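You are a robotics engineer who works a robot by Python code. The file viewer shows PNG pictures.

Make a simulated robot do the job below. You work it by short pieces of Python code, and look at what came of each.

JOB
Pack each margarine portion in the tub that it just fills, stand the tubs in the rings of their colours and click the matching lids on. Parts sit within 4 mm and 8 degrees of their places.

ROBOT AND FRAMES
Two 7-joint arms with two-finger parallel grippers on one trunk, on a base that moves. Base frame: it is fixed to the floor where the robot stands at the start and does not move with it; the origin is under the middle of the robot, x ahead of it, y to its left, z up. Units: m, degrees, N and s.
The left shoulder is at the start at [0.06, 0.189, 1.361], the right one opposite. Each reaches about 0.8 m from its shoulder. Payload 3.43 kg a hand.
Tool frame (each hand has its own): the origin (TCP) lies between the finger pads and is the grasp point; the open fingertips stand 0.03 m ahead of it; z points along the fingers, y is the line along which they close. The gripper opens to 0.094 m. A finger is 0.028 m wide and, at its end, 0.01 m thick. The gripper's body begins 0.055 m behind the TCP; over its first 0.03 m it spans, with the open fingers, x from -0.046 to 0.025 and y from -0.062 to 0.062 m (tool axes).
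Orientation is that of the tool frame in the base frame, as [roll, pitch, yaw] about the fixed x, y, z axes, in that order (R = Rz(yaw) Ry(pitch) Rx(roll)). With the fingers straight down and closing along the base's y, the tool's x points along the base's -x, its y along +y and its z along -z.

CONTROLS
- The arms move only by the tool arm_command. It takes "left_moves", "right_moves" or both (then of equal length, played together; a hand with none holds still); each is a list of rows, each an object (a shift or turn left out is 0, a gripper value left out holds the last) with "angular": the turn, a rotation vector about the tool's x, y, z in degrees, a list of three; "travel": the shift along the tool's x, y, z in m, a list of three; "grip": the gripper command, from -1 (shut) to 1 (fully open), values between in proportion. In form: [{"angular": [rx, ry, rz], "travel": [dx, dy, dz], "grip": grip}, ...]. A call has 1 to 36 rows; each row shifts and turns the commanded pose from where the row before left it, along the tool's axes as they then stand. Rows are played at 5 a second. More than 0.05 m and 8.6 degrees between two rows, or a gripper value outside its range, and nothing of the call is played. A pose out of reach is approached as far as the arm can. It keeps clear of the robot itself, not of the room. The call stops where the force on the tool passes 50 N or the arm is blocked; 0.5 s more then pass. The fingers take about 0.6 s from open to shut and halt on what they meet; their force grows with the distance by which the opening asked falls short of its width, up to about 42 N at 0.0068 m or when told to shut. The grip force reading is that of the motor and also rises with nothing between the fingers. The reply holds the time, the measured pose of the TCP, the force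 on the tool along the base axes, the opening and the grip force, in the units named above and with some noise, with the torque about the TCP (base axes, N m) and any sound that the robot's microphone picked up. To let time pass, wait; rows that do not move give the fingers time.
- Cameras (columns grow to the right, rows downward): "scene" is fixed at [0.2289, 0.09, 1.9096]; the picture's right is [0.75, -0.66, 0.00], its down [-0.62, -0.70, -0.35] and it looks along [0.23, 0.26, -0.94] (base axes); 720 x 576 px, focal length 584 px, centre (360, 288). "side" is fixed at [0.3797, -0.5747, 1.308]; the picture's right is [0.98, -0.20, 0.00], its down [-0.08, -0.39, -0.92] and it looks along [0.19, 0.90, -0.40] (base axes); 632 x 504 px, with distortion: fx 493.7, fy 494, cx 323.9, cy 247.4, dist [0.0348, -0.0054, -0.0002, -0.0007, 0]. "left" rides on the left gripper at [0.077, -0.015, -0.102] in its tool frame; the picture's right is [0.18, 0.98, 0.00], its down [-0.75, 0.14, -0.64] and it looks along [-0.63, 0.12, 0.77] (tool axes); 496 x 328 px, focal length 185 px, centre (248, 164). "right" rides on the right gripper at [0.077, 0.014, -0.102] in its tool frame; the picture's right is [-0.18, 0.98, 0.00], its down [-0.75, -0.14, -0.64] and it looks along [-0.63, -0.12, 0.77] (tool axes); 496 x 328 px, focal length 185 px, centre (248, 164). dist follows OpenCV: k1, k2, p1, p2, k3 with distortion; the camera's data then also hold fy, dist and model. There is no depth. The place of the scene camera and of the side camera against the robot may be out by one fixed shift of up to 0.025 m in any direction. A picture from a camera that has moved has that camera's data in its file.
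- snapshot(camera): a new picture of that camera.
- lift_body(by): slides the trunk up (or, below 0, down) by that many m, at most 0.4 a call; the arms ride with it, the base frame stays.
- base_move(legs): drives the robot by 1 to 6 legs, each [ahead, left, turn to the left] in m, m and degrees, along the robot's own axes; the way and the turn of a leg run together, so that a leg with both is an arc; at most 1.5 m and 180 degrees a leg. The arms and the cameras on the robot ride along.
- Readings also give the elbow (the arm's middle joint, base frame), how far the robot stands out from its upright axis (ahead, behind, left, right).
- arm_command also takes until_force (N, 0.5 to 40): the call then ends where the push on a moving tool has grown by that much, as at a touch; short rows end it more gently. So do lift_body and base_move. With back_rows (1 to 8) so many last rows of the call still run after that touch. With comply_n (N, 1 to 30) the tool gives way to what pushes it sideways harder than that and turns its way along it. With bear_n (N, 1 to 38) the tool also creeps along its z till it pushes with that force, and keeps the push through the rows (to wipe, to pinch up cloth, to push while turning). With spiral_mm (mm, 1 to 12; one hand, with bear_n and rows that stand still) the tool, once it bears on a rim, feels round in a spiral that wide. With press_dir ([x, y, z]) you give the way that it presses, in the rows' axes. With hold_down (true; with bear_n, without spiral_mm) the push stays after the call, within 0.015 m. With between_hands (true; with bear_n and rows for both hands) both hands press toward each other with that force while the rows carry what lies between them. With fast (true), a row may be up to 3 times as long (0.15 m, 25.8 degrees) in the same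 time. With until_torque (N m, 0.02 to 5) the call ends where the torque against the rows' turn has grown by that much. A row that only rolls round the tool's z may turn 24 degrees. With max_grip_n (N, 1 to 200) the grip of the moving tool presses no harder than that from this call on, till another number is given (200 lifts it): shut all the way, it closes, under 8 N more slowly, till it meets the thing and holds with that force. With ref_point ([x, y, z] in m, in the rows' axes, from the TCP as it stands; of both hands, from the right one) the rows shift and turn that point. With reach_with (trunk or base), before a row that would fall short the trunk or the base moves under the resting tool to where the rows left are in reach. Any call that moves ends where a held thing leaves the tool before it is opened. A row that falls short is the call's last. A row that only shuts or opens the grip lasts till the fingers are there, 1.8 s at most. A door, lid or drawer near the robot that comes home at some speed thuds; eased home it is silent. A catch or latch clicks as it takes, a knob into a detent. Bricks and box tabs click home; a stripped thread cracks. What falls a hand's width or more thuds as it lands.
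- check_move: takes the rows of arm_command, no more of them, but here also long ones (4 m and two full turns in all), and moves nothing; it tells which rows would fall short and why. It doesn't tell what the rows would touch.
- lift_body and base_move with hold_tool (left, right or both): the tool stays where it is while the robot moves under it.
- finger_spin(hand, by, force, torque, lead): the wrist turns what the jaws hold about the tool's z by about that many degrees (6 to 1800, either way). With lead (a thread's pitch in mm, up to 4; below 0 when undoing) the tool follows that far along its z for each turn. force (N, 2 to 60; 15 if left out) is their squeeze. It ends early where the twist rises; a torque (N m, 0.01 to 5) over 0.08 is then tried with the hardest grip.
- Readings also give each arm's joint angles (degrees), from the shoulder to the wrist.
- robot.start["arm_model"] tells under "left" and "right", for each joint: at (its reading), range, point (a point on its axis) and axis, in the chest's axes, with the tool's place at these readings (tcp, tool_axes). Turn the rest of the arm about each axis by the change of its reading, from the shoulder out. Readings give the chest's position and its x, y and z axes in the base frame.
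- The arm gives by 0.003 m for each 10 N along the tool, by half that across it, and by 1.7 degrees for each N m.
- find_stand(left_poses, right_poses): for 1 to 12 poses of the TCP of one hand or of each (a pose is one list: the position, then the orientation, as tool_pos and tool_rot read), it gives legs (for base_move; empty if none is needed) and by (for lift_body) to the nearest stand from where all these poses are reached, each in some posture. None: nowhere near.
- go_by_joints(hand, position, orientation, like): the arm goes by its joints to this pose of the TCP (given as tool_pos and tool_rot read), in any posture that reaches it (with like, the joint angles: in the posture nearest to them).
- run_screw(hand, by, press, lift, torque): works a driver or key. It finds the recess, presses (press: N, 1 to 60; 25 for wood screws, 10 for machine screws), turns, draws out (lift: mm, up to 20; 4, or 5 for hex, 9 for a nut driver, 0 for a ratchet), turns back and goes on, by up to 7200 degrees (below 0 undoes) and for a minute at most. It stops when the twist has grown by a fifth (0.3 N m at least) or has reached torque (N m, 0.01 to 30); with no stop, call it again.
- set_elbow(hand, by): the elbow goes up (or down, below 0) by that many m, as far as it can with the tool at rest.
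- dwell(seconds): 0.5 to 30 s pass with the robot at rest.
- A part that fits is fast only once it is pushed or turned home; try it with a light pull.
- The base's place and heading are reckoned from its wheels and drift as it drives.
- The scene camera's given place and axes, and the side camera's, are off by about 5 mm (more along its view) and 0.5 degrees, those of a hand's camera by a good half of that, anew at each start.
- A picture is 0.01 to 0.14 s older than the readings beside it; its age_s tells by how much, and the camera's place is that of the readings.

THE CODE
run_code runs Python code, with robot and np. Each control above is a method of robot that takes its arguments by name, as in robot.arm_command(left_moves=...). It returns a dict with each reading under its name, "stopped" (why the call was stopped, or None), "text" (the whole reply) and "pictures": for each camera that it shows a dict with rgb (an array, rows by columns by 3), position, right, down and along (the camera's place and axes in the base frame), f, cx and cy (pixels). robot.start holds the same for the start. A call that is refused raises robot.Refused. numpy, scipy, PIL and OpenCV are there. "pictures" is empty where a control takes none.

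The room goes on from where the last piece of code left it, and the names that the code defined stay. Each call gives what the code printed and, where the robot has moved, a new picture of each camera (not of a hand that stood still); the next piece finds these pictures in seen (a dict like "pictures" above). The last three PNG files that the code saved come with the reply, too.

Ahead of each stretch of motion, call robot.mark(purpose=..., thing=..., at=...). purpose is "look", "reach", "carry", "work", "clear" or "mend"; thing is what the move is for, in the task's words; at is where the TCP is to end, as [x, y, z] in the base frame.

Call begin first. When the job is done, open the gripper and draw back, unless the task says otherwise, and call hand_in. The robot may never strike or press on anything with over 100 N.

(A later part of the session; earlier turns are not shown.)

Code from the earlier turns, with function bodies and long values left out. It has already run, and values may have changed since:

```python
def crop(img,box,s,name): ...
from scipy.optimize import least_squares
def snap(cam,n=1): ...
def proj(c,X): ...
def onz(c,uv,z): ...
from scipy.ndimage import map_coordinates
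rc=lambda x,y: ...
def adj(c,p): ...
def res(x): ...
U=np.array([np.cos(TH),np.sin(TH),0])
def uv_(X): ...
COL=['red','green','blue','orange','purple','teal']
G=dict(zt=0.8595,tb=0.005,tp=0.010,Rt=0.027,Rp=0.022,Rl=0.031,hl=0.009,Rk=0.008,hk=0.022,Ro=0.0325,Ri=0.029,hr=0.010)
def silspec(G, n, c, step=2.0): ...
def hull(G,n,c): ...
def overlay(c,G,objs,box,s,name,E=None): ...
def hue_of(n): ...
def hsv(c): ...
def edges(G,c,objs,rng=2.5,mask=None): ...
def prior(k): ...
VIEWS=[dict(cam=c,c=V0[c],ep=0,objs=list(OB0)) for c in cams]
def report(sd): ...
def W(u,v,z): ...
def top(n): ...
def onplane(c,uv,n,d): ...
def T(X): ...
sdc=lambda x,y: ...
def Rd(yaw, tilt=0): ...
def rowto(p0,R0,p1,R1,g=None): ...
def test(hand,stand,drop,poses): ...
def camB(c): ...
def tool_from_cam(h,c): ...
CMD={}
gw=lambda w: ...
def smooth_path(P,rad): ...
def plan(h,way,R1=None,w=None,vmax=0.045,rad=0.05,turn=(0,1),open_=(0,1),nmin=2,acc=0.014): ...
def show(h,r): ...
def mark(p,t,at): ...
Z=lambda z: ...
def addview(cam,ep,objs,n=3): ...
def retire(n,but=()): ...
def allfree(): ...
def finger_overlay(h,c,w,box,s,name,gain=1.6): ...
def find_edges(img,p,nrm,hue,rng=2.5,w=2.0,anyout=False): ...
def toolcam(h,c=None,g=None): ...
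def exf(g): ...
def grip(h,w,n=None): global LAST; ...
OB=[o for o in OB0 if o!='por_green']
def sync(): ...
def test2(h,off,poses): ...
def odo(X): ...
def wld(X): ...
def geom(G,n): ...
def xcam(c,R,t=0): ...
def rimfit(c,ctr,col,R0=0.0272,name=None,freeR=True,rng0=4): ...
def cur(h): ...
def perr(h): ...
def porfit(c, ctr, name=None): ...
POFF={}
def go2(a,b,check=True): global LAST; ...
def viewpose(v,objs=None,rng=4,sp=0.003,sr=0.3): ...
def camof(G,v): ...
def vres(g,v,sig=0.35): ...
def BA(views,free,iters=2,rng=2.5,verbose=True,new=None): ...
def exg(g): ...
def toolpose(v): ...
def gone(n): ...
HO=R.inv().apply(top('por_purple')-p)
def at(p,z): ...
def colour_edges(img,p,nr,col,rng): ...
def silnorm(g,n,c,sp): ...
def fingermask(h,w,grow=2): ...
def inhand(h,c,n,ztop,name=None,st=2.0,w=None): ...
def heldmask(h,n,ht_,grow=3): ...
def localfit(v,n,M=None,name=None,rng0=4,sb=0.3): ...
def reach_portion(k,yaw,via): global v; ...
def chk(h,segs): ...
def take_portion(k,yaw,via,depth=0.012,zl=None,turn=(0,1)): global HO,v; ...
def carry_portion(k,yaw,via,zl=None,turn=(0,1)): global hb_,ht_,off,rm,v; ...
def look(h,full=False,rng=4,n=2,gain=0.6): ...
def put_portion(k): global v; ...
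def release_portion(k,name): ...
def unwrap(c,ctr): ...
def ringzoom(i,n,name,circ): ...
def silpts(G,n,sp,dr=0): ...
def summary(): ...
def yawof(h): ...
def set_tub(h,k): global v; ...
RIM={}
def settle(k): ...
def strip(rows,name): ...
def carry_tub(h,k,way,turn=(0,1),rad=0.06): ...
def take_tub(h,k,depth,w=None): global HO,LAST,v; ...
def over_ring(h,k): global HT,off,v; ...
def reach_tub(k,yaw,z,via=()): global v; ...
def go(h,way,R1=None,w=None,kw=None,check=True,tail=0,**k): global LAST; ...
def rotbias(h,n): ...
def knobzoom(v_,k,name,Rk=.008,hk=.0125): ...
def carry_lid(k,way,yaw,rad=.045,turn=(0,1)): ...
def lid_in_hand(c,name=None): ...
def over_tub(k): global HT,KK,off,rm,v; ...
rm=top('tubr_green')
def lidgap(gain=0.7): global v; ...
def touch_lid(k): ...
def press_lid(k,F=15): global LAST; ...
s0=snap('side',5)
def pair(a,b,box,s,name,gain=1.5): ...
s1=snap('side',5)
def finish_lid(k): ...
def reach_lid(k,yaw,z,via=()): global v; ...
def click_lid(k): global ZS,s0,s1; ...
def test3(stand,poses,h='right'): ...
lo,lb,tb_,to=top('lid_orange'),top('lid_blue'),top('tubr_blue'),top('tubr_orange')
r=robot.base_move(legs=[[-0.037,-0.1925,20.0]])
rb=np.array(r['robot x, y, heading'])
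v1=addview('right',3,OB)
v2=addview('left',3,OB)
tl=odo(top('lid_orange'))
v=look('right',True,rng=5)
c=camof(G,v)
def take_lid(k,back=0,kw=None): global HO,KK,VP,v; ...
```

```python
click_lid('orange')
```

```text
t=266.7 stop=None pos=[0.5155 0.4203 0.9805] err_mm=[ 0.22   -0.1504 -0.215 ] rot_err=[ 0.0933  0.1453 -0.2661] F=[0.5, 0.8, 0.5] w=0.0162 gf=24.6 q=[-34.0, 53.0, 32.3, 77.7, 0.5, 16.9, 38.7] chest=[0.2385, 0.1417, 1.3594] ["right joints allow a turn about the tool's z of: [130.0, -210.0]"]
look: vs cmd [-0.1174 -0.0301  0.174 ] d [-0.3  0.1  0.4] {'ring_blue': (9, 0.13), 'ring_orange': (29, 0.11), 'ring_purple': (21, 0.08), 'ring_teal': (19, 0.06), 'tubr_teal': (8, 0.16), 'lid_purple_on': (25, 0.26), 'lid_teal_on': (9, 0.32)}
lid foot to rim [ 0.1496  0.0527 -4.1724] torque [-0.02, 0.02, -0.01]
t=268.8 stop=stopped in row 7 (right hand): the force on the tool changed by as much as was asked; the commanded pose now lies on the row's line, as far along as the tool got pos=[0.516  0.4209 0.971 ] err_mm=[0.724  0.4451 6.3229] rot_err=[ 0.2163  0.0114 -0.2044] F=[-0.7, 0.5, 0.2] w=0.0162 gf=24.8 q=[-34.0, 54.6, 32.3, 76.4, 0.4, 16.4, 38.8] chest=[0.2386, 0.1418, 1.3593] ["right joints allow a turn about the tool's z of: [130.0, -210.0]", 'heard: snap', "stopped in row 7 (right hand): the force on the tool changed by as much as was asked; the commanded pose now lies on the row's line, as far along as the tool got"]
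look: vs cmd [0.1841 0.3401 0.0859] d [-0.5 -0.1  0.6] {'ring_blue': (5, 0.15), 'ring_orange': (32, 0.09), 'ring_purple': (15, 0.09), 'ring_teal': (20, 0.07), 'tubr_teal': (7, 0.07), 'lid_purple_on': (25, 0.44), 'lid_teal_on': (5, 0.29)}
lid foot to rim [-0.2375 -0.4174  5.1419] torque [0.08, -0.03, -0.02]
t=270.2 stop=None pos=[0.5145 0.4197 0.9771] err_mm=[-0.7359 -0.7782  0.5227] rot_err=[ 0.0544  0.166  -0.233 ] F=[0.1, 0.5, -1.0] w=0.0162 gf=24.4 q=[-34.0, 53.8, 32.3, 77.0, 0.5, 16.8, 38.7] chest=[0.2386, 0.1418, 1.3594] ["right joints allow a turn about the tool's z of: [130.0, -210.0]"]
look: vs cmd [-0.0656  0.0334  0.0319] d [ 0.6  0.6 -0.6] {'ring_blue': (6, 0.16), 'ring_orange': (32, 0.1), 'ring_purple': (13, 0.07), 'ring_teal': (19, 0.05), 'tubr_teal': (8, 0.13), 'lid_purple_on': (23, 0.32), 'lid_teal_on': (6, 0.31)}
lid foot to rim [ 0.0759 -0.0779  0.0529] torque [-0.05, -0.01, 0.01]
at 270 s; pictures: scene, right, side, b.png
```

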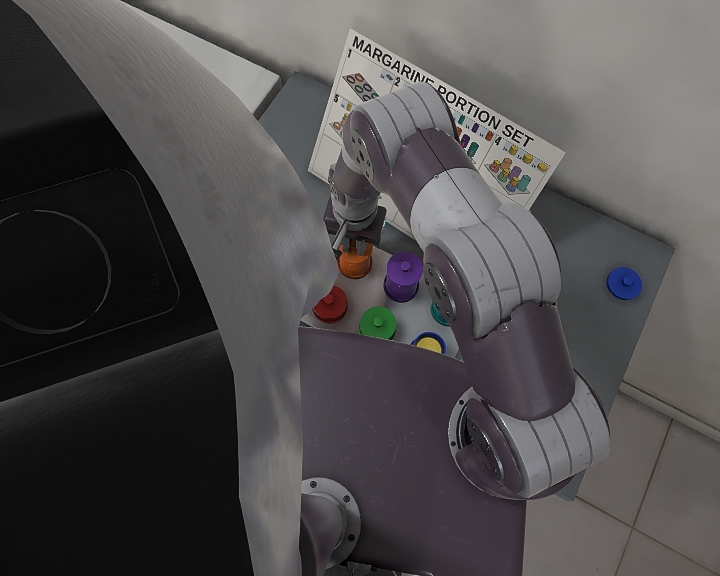

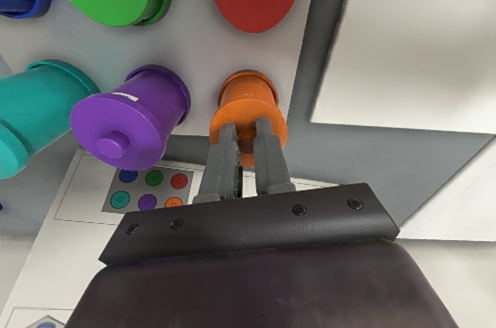

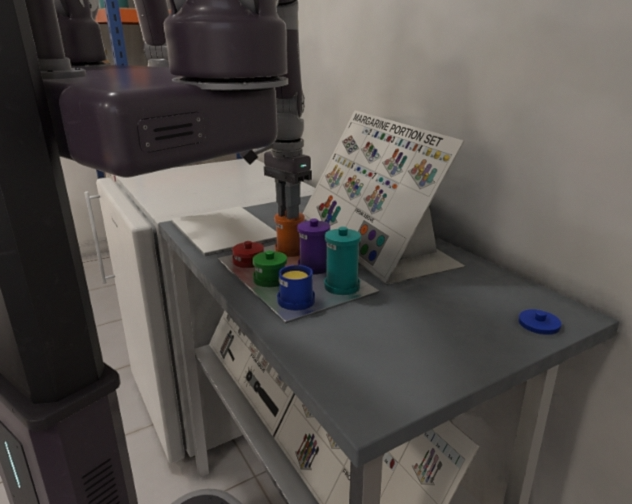

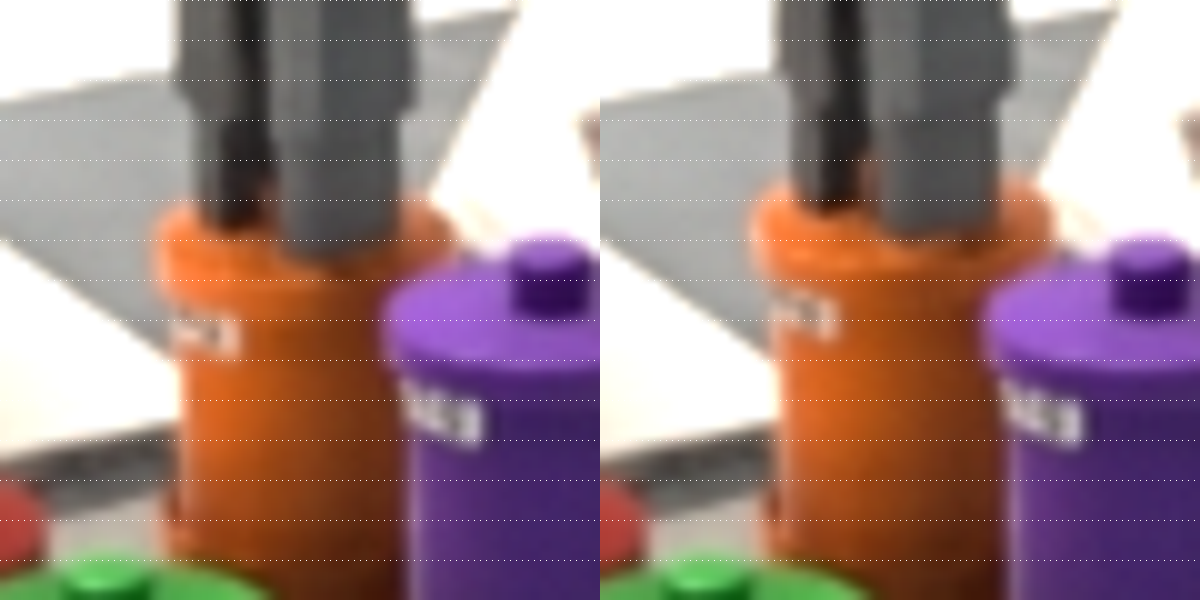

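```python
def shift(a,b,box):
    A=a['rgb'].astype(np.float32).mean(2);B=b['rgb'].astype(np.float32).mean(2);y,x=np.mgrid[box[1]:box[3],box[0]:box[2]]
    return least_squares(lambda d:(map_coordinates(B,[y+d[1],x+d[0]],order=3)*d[2]-A[y,x]).ravel(),[0,-1.5,1]).x[:2]
p=proj(camof(G,VIEWS[1]),rm)[0].astype(int);o=p-[30,25]
dl=shift(s0,s1,(o[0]+19,o[1]+31,o[0]+26,o[1]+38));df=shift(s0,s1,(o[0]+20,o[1]+21,o[0]+36,o[1]+28));print('label',dl,'lid',df)
assert abs(dl[1]-df[1])<0.6
finish_lid('orange')
reach_lid('blue',15,1.04,[(.67,-.05)])
take_lid('blue')
carry_lid('blue',[at(CMD['right'][0],.96),odo(W(.58,-.07,1.0))],55)
```

```text
label [-0.0459 -1.5092] lid [-0.0651 -1.6673]
t=271.7 stop=stopped in row 4 (right hand): the force on the tool changed by as much as was asked; the commanded pose now lies on the row's line, as far along as the tool got pos=[0.5165 0.4204 0.9713] err_mm=[ 0.9521 -0.4586  1.2817] rot_err=[ 0.0252  0.1535 -0.3135] F=[-0.6, -0.1, -0.7] w=0.0162 gf=24.5 q=[-33.8, 54.8, 32.2, 76.3, 0.7, 16.6, 38.4] chest=[0.2385, 0.1418, 1.3594] ["right joints allow a turn about the tool's z of: [130.0, -210.0]", "stopped in row 4 (right hand): the force on the tool changed by as much as was asked; the commanded pose now lies on the row's line, as far along as the tool got"]
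look: vs cmd [0.685  0.0018 0.8726] d [-0.2  0.3  0.3] {'ring_orange': (31, 0.11), 'ring_purple': (14, 0.05), 'ring_teal': (19, 0.06), 'tubr_teal': (7, 0.1), 'lid_purple_on': (24, 0.3), 'lid_teal_on': (6, 0.39)}
lid foot to rim [-0.9301 -0.4019  5.004 ] torque [-0.01, 0.04, 0.01]
t=272.3 stop=None pos=[0.5178 0.4197 0.9709] err_mm=[ 1.5135 -1.167  -0.8012] rot_err=[-0.014   0.1675 -0.2631] F=[-0.1, -0.2, -0.1] w=0.0382 gf=0.0 q=[-33.9, 54.6, 32.3, 76.4, 0.6, 16.6, 38.5] chest=[0.2385, 0.1417, 1.3594] ["right joints allow a turn about the tool's z of: [130.0, -210.0]"]
t=276.9 stop=None pos=[0.8847 0.0524 0.9278] err_mm=[ 1.2083 -1.2586 -0.9604] rot_err=[ 0.0275  0.1837 -0.0627] F=[-0.2, -0.9, -0.8] w=0.0382 gf=0.0 q=[37.7, 76.7, 19.9, 52.0, 0.1, 31.6, -12.8] chest=[0.2401, 0.1403, 1.3604] ["right joints allow a turn about the tool's z of: [180.0, -160.0]"]
look: vs cmd [ 0.6852 -0.8226 -1.624 ] d [-0.4  0.4 -0.6] {'lid_blue': (39, 0.11)}
t=278.1 stop=None pos=[0.8835 0.0529 0.8992] err_mm=[-0.0469 -0.4493 -1.2883] rot_err=[ 0.0611  0.2724 -0.0475] F=[0.3, -0.6, 0.3] w=0.0382 gf=0.1 q=[37.6, 82.5, 18.3, 47.6, 0.1, 31.8, -12.7] chest=[0.2401, 0.1404, 1.3604] ["right joints allow a turn about the tool's z of: [180.0, -160.0]"]
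look: vs cmd [-0.4605  0.0955 -1.0608] d [-0.4  0.5  0.2] {'lid_blue': (43, 0.09)}
lid in tool [-0.5539 -0.2992 30.7363]
t=279.0 stop=None pos=[0.8827 0.0525 0.8992] err_mm=[-0.6207 -0.8715 -0.6569] rot_err=[ 0.2991  0.0759 -0.0391] F=[-0.2, -0.4, 0.7] w=0.016 gf=22.9 q=[37.9, 82.4, 18.4, 47.7, 0.6, 31.5, -13.4] chest=[0.2399, 0.1404, 1.3604] ["right joints allow a turn about the tool's z of: [180.0, -160.0]"]
lid in hand (tool) [-0.729   0.0808] 40 0.09495115752915335
t=282.9 stop=None pos=[0.4962 0.1992 0.9855] err_mm=[-0.6732  0.6948 -0.4728] rot_err=[0.0582 0.4373 0.0595] F=[-0.6, -1.2, -1.2] w=0.0159 gf=24.5 q=[-20.6, 29.1, 62.6, 105.3, -1.3, -16.9, 6.8] chest=[0.2384, 0.1408, 1.3613] ["right joints allow a turn about the tool's z of: [160.0, -200.0]"]
look: vs cmd [-0.2839  0.6909  0.9823] d [ 0.3 -0.1  1.3] {'ring_red': (18, 0.11), 'ring_green': (14, 0.1), 'ring_blue': (28, 0.15), 'ring_orange': (7, 0.1), 'lid_green_on': (23, 0.42), 'lid_red_on': (23, 0.38)}
lid in hand (tool) [-0.6216  0.0289] 29 0.1197750518175914
earlier rim [-0.0772 -0.2843 -0.4091]
lid foot to rim [  0.3385  -1.5776 -24.9798]
at 283 s; pictures: scene, right, side, a.png
```

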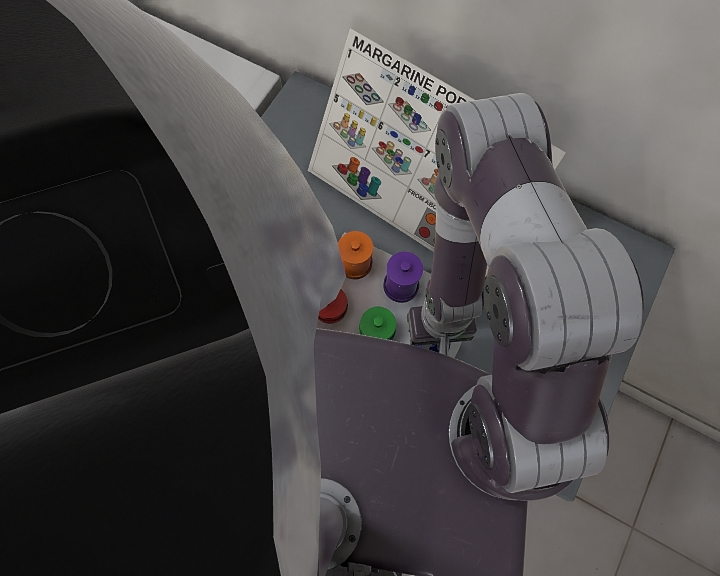

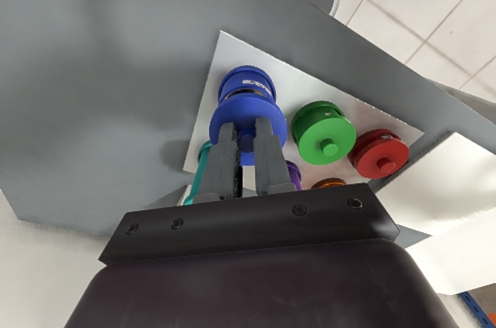

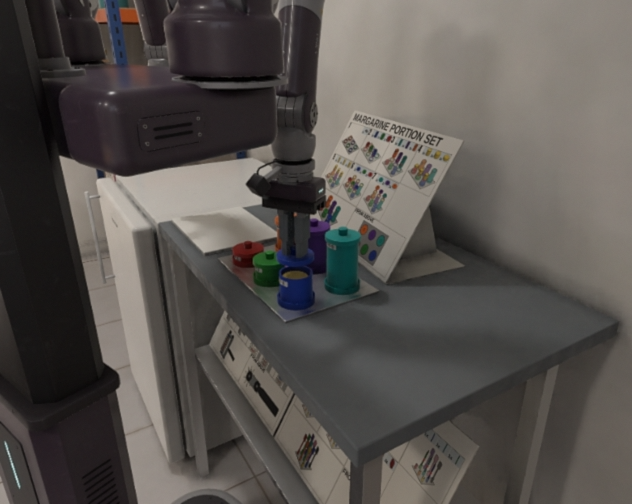

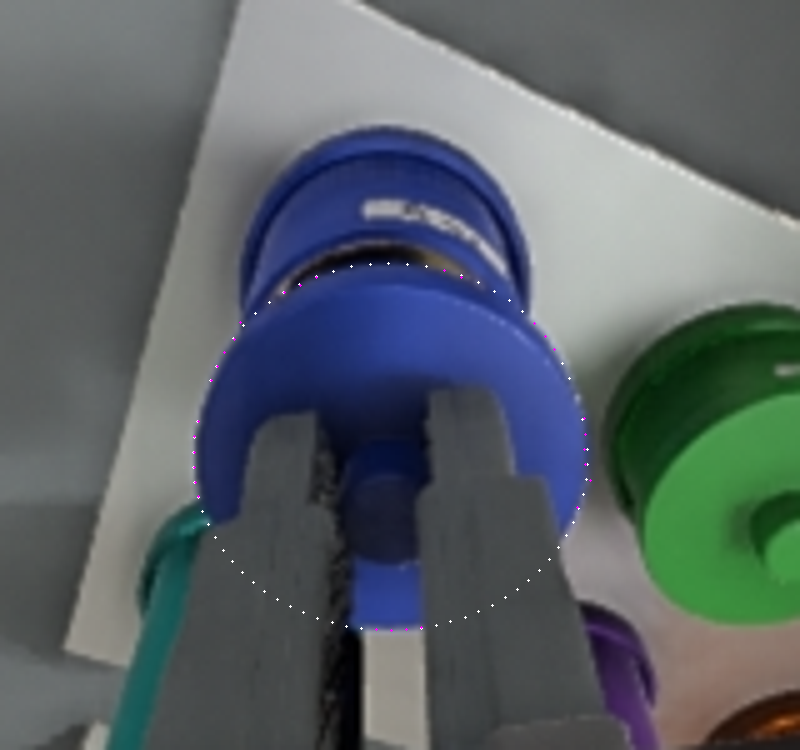

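```python
click_lid('blue')
```

```text
t=284.2 stop=None pos=[0.4979 0.1989 0.9657] err_mm=[ 0.9502  1.2529 -0.3435] rot_err=[ 0.0217  0.3682 -0.0041] F=[0.0, 0.1, 0.7] w=0.0159 gf=25.2 q=[-20.1, 33.7, 63.7, 101.1, -1.2, -18.3, 6.2] chest=[0.2383, 0.1408, 1.3613] ["right joints allow a turn about the tool's z of: [160.0, -170.0]"]
look: vs cmd [0.9786 0.5563 0.7873] d [ 0.  -0.8  1.1] {'ring_red': (18, 0.09), 'ring_green': (7, 0.14), 'ring_blue': (24, 0.11), 'lid_green_on': (19, 0.37), 'lid_red_on': (19, 0.15)}
lid foot to rim [-0.9928 -0.4983 -4.7864] torque [0.04, 0.0, 0.04]
t=286.2 stop=stopped in row 7 (right hand): the force on the tool changed by as much as was asked; the commanded pose now lies on the row's line, as far along as the tool got pos=[0.4959 0.1989 0.9556] err_mm=[-1.0225  1.2453  5.6129] rot_err=[-0.0084  0.3834  0.0431] F=[0.4, 0.5, 2.7] w=0.0159 gf=25.5 q=[-20.3, 36.0, 64.2, 99.0, -1.1, -19.0, 6.3] chest=[0.238, 0.1408, 1.3613] ["right joints allow a turn about the tool's z of: [160.0, -170.0]", 'heard: snap', "stopped in row 7 (right hand): the force on the tool changed by as much as was asked; the commanded pose now lies on the row's line, as far along as the tool got"]
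look: vs cmd [-0.4926  0.0192  1.5502] d [ 0.4 -1.2  0.9] {'ring_red': (17, 0.14), 'ring_green': (14, 0.25), 'ring_blue': (28, 0.12), 'lid_green_on': (20, 0.27), 'lid_red_on': (24, 0.41)}
lid foot to rim [0.4655 0.0731 5.3971] torque [0.0, -0.06, -0.01]
t=287.0 stop=None pos=[0.4966 0.1994 0.9606] err_mm=[-0.3242  1.748  -1.838 ] rot_err=[0.0685 0.2914 0.008 ] F=[0.0, 0.9, -1.2] w=0.0159 gf=25.1 q=[-20.1, 34.9, 64.0, 100.0, -1.4, -18.8, 6.3] chest=[0.2382, 0.1409, 1.3613] ["right joints allow a turn about the tool's z of: [160.0, -170.0]"]
look: vs cmd [-0.0536  0.0825 -1.0368] d [ 0.2 -1.6  0.8] {'ring_red': (18, 0.08), 'ring_green': (17, 0.22), 'ring_blue': (26, 0.24), 'lid_green_on': (20, 0.23), 'lid_red_on': (20, 0.36)}
lid foot to rim [-0.0204 -0.0103  0.6234] torque [0.06, 0.04, -0.03]
at 287 s; pictures: scene, right, side, b.png
```

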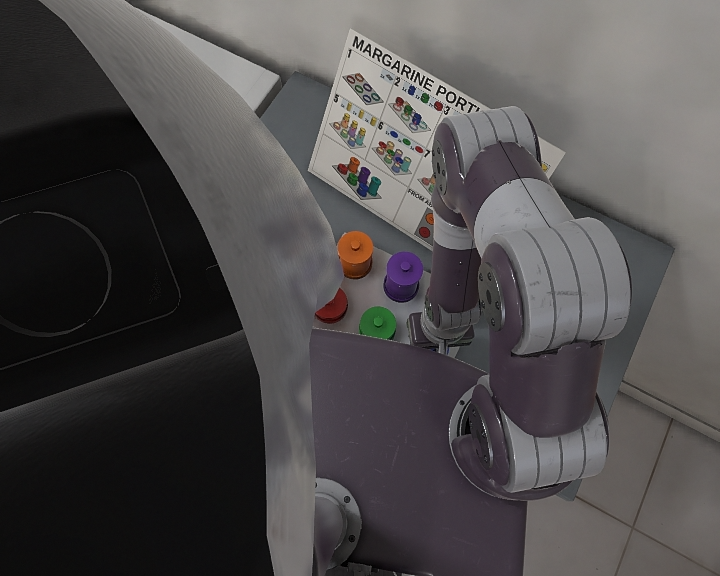

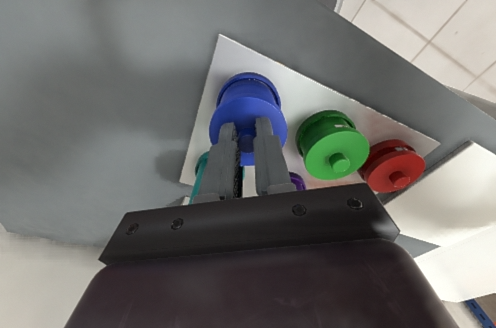

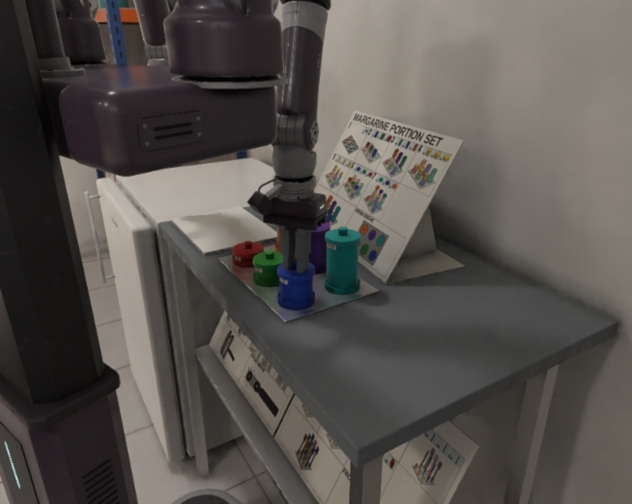

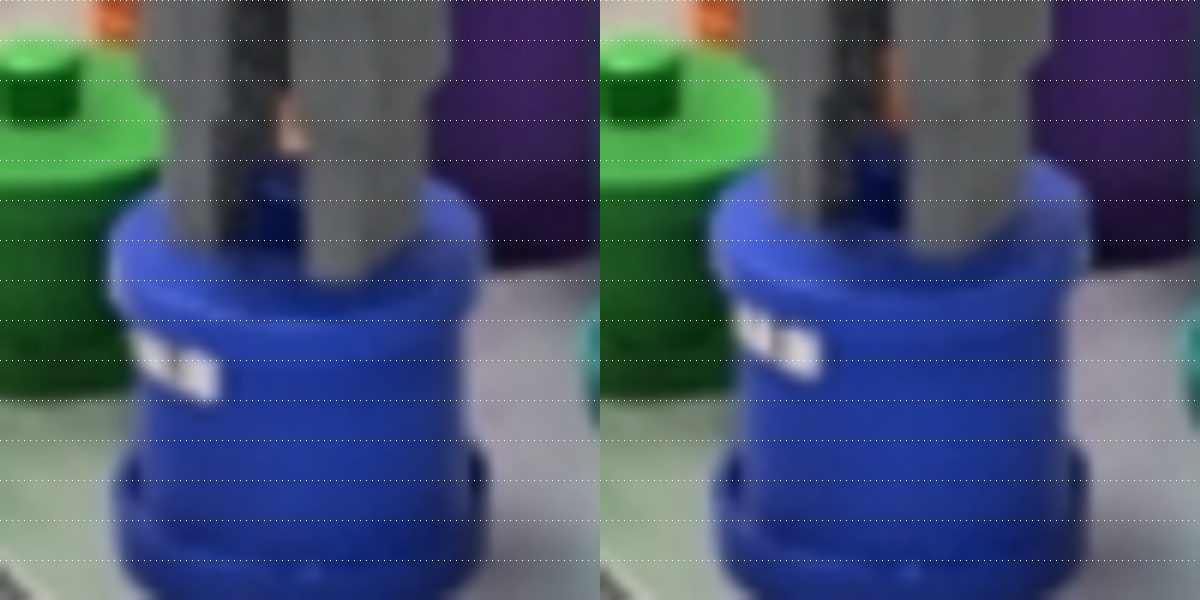

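```python
finish_lid('blue')
end=odo(W(.63,-.16,1.10));mark('clear','the closed tubs',end)
go('right',[at(CMD['right'][0],1.005),odo(W(.58,-.08,1.025)),end],Rd(55),0.094,rad=.03,open_=(.55,1),vmax=.035)
for k in COL:
    for n in(f'lid_{k}_on',):
        m=f'lid_{k}_fin';OB[OB.index(n)]=m
        for a in 'xyz': G[f'{m}_{a}']=G[f'{n}_{a}']
    retire('tubr_'+k)
fv=[addview('right',3,OB,3),addview('side',0,OB,5),addview('scene',0,OB,4)]
BA(fv,[],2,3)
print('ring residuals',[{e['n']:round(float(np.median(np.abs(vres(G,{**v_,'E':[e]})))*.35),2) for e in v_['E'] if e['n'].startswith('ring')} for v_ in fv])
sd=BA(fv,[f'lid_{k}_fin_{a}' for k in COL for a in 'xyz'],2,2.5)
for k in COL:
    n=f'lid_{k}_fin';print(k,'lid - ring xy mm',np.round((top(n)-top('ring_'+k))[:2]*1000,1),'lid top over rim',round((top(n)-top('tubr_'+k))[2]*1000,1),'sd',[round(sd[n+'_'+a]*1000,1) for a in 'xyz'],'portion in tub',np.round((POFF[k]+top('ring_'+k)-RIM[k])[:2]*1000,1))
overlay(camof(G,fv[0]),G,OB,(150,60,496,220),4,'a.png')
crop(fv[1]['c']['rgb'],(210,190,400,335),6,'b.png')
strip([unwrap(camof(G,fv[1]),at(top(f'lid_{k}_fin'),top('tubr_'+k)[2])) for k in COL],'c.png')
```

```text
t=288.6 stop=stopped in row 4 (right hand): the force on the tool changed by as much as was asked; the commanded pose now lies on the row's line, as far along as the tool got pos=[0.4962 0.198  0.9558] err_mm=[-0.4276 -0.4876  0.7026] rot_err=[-0.0154  0.3821 -0.0856] F=[0.0, -0.6, -1.6] w=0.0159 gf=24.8 q=[-20.3, 36.0, 64.1, 99.0, -1.1, -18.9, 6.3] chest=[0.2384, 0.1409, 1.3613] ["right joints allow a turn about the tool's z of: [160.0, -170.0]", "stopped in row 4 (right hand): the force on the tool changed by as much as was asked; the commanded pose now lies on the row's line, as far along as the tool got"]
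look: vs cmd [ 0.0507 -0.5697  0.5697] d [ 0.4 -0.2  0.8] {'ring_red': (17, 0.17), 'ring_green': (11, 0.3), 'ring_blue': (20, 0.17), 'lid_green_on': (22, 0.18), 'lid_red_on': (27, 0.32)}
lid foot to rim [ 0.1811 -0.1608  5.33  ] torque [-0.03, 0.01, 0.01]
t=289.1 stop=None pos=[0.4967 0.198  0.9549] err_mm=[ 0.0085  0.076  -1.8191] rot_err=[-0.0895  0.263  -0.0588] F=[-0.6, -0.3, 0.9] w=0.038 gf=0.1 q=[-20.6, 36.1, 64.0, 98.9, -0.8, -18.8, 6.3] chest=[0.2382, 0.1408, 1.3614] ["right joints allow a turn about the tool's z of: [160.0, -170.0]"]
t=291.6 stop=None pos=[0.6447 0.0601 1.098 ] err_mm=[-0.7925 -1.8219 -2.0033] rot_err=[-0.1213 -0.1152  0.0693] F=[-1.1, -0.3, -0.2] w=0.0944 gf=0.1 q=[33.7, 9.6, 49.6, 115.4, -0.6, 5.3, -48.2] chest=[0.2384, 0.1413, 1.3611] ["right joints allow a turn about the tool's z of: [360.0, -280.0]"]
[('r', 62, 0.3), ('s', 30, 0.22), ('s', 65, 0.09)]
ring residuals [{'ring_red': 0.29, 'ring_blue': 0.16}, {'ring_blue': 0.2, 'ring_teal': 0.23}, {'ring_red': 0.15, 'ring_orange': 0.07, 'ring_purple': 0.04, 'ring_teal': 0.15}]
[('r', 57, 0.1), ('s', 34, 0.2), ('s', 81, 0.06)]
red lid - ring xy mm [-2.1  7.8] lid top over rim -1.9 sd [np.float64(4.9), np.float64(11.0), np.float64(7.9)] portion in tub [ 0.9 -1.6]
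green lid - ring xy mm [0.5 0.3] lid top over rim 2.4 sd [np.float64(3.2), np.float64(8.2), np.float64(6.5)] portion in tub [1.  1.5]
blue lid - ring xy mm [ 0.8 -0.2] lid top over rim 3.1 sd [np.float64(0.4), np.float64(0.7), np.float64(1.0)] portion in tub [-0.3 -0.5]
orange lid - ring xy mm [1.3 0.3] lid top over rim 2.7 sd [np.float64(0.5), np.float64(1.6), np.float64(1.2)] portion in tub [2.1 0.3]
purple lid - ring xy mm [-0.1 -0.2] lid top over rim 3.4 sd [np.float64(20.0), np.float64(20.0), np.float64(20.0)] portion in tub [ 0.6 -0.9]
teal lid - ring xy mm [-0.1 -0.1] lid top over rim 3.5 sd [np.float64(1.3), np.float64(0.7), np.float64(0.9)] portion in tub [0.5 0.9]
at 292 s; pictures: scene, right, side, a.png, b.png, c.png
```

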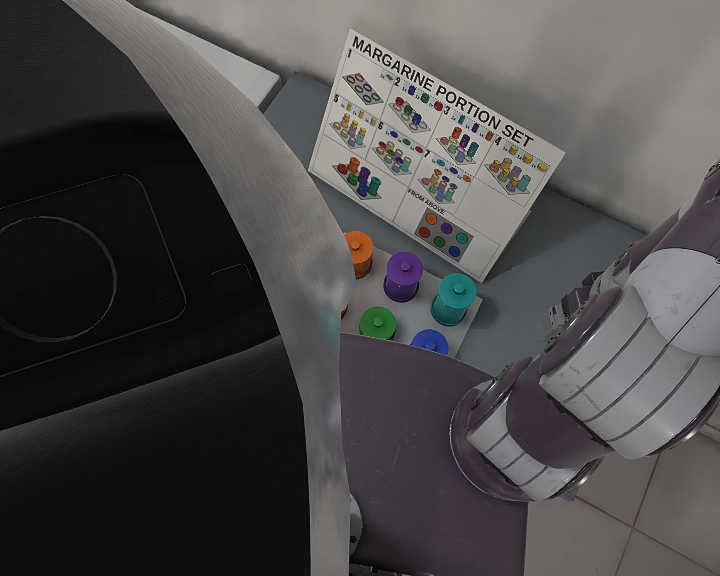

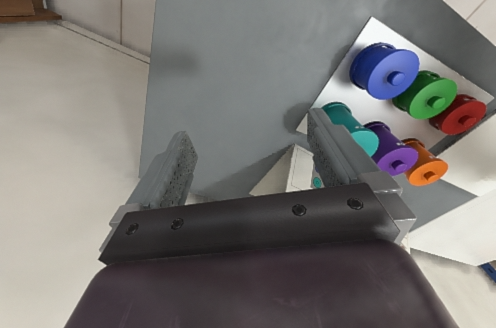

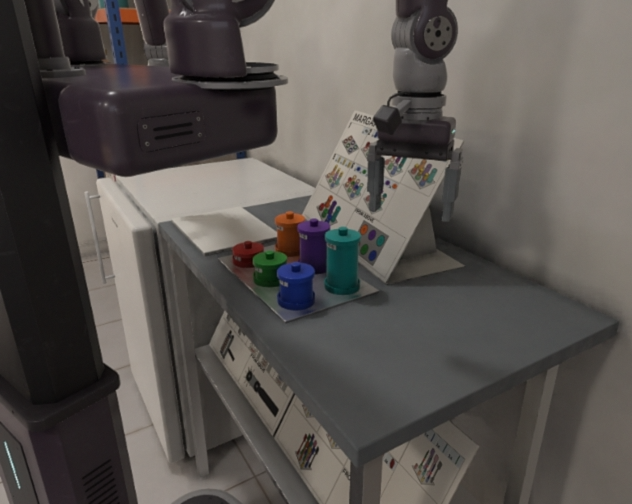

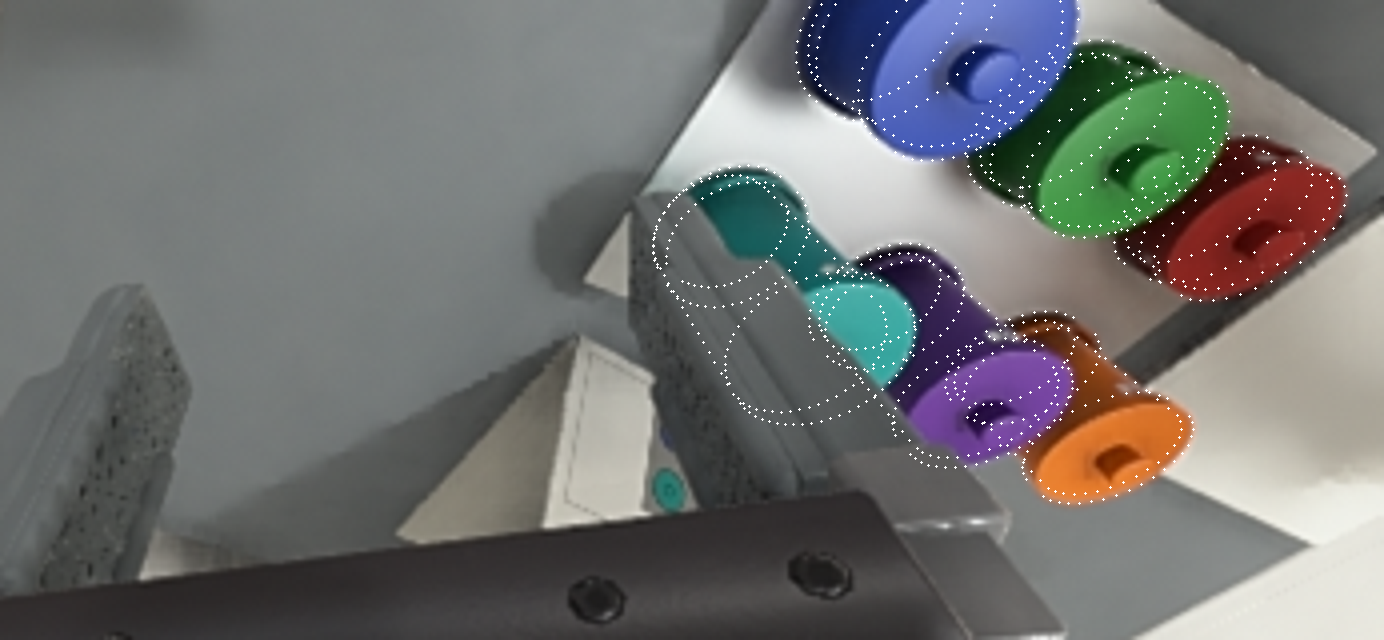

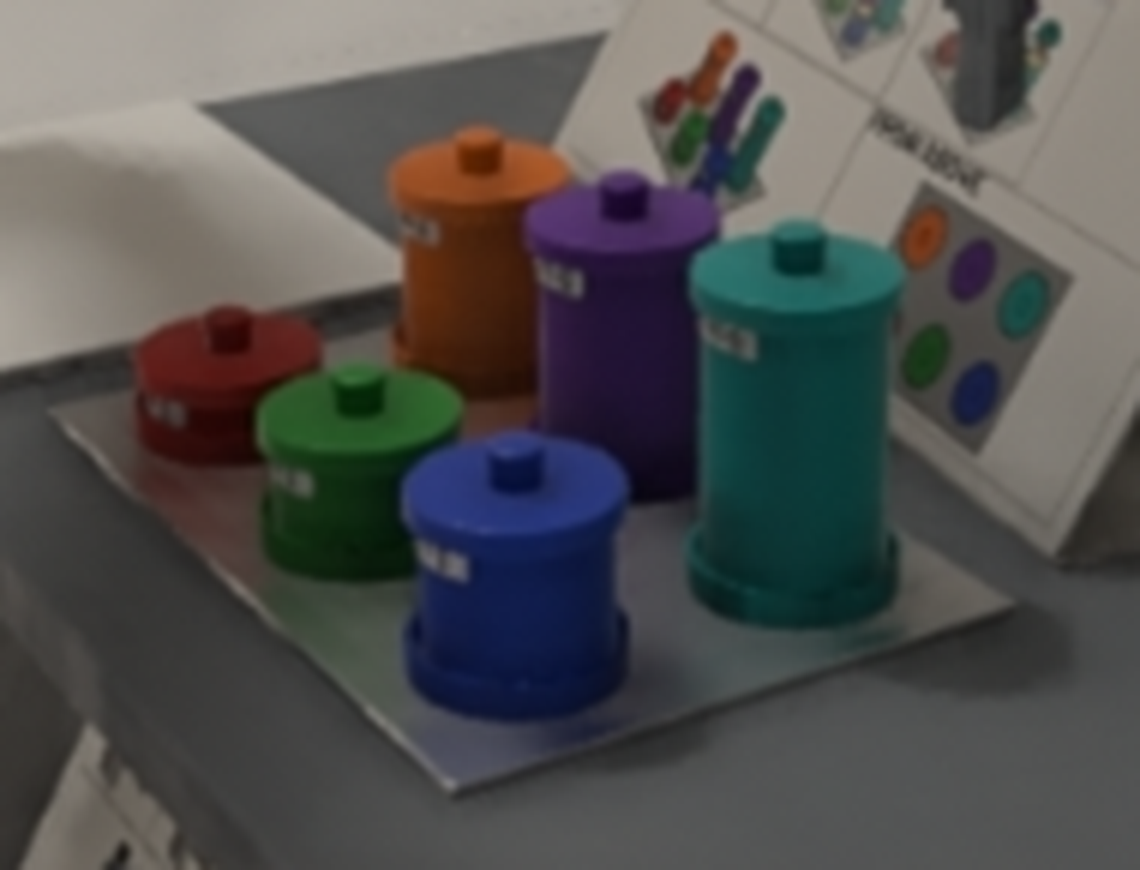

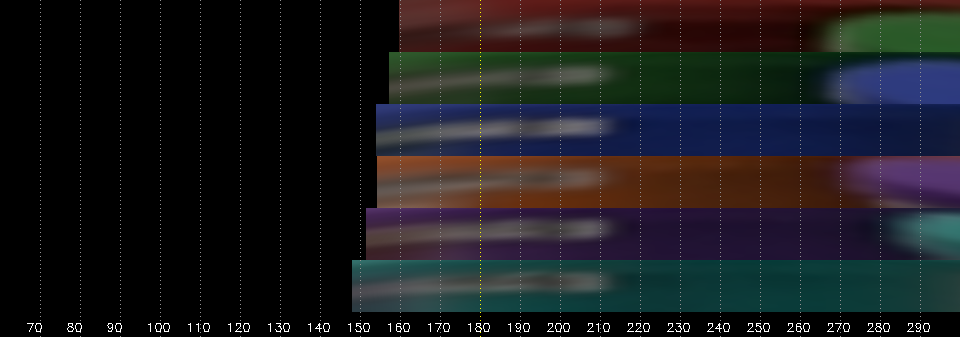

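```python
sd=BA([v_ for v_ in VIEWS if not any(v_ is q for q in fv)],[f'lid_{k}_on_{a}' for k in COL for a in 'xyz'],1,2,False,new=[])
kn=dict(red=(229,317),green=(359,377),blue=(516,445),orange=(479,138),purple=(624,182),teal=(799,233))
for k in COL:
    n=f'lid_{k}_on';pr=proj(camof(G,fv[1]),at(top('ring_'+k),top('tubr_'+k)[2]+.0155))[0]
    print(k,np.round((top(n)-top('ring_'+k))[:2]*1000,1),round((top(n)-top('tubr_'+k))[2]*1000,1),'sd',[float(round(sd[n+'_'+a]*1000,1)) for a in 'xyz'],'knob px off',np.round(np.array(kn[k])/6+[210,190]-pr,2))
strip([unwrap(camof(G,fv[1]),at(top(f'lid_{k}_on'),top('tubr_'+k)[2])) for k in COL],'c.png')
```

```text
red [-0.1  3. ] 1.5 sd [0.2, 2.1, 1.2] knob px off [0.2  0.38]
green [-0.2  0.1] 3.3 sd [0.1, 0.1, 0.1] knob px off [0.09 0.36]
blue [ 0.1 -0.6] 3.9 sd [20.0, 20.0, 20.0] knob px off [ 0.33 -0.12]
orange [ 0.7 -0. ] 4.2 sd [20.0, 20.0, 20.0] knob px off [ 0.27 -0.2 ]
purple [-0.  -0.2] 3.4 sd [0.1, 0.1, 0.2] knob px off [-0.14 -0.04]
teal [-0.2 -0.2] 3.3 sd [0.3, 0.3, 0.3] knob px off [-0.1   0.16]
at 292 s; pictures: c.png
```

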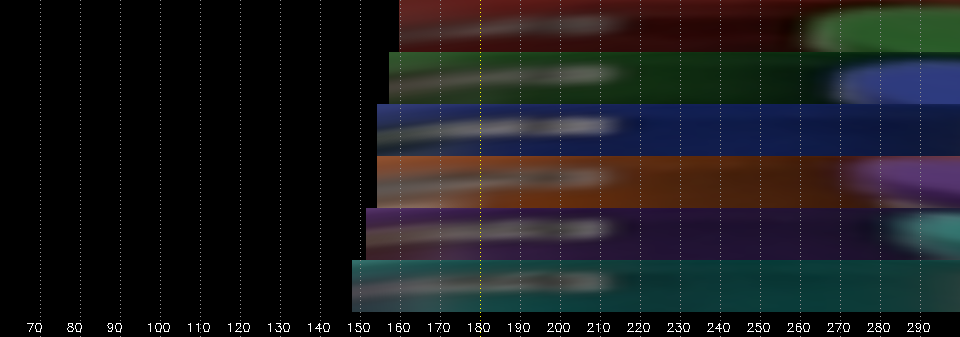

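Request:
hand_in()

```text
Handed in.
```

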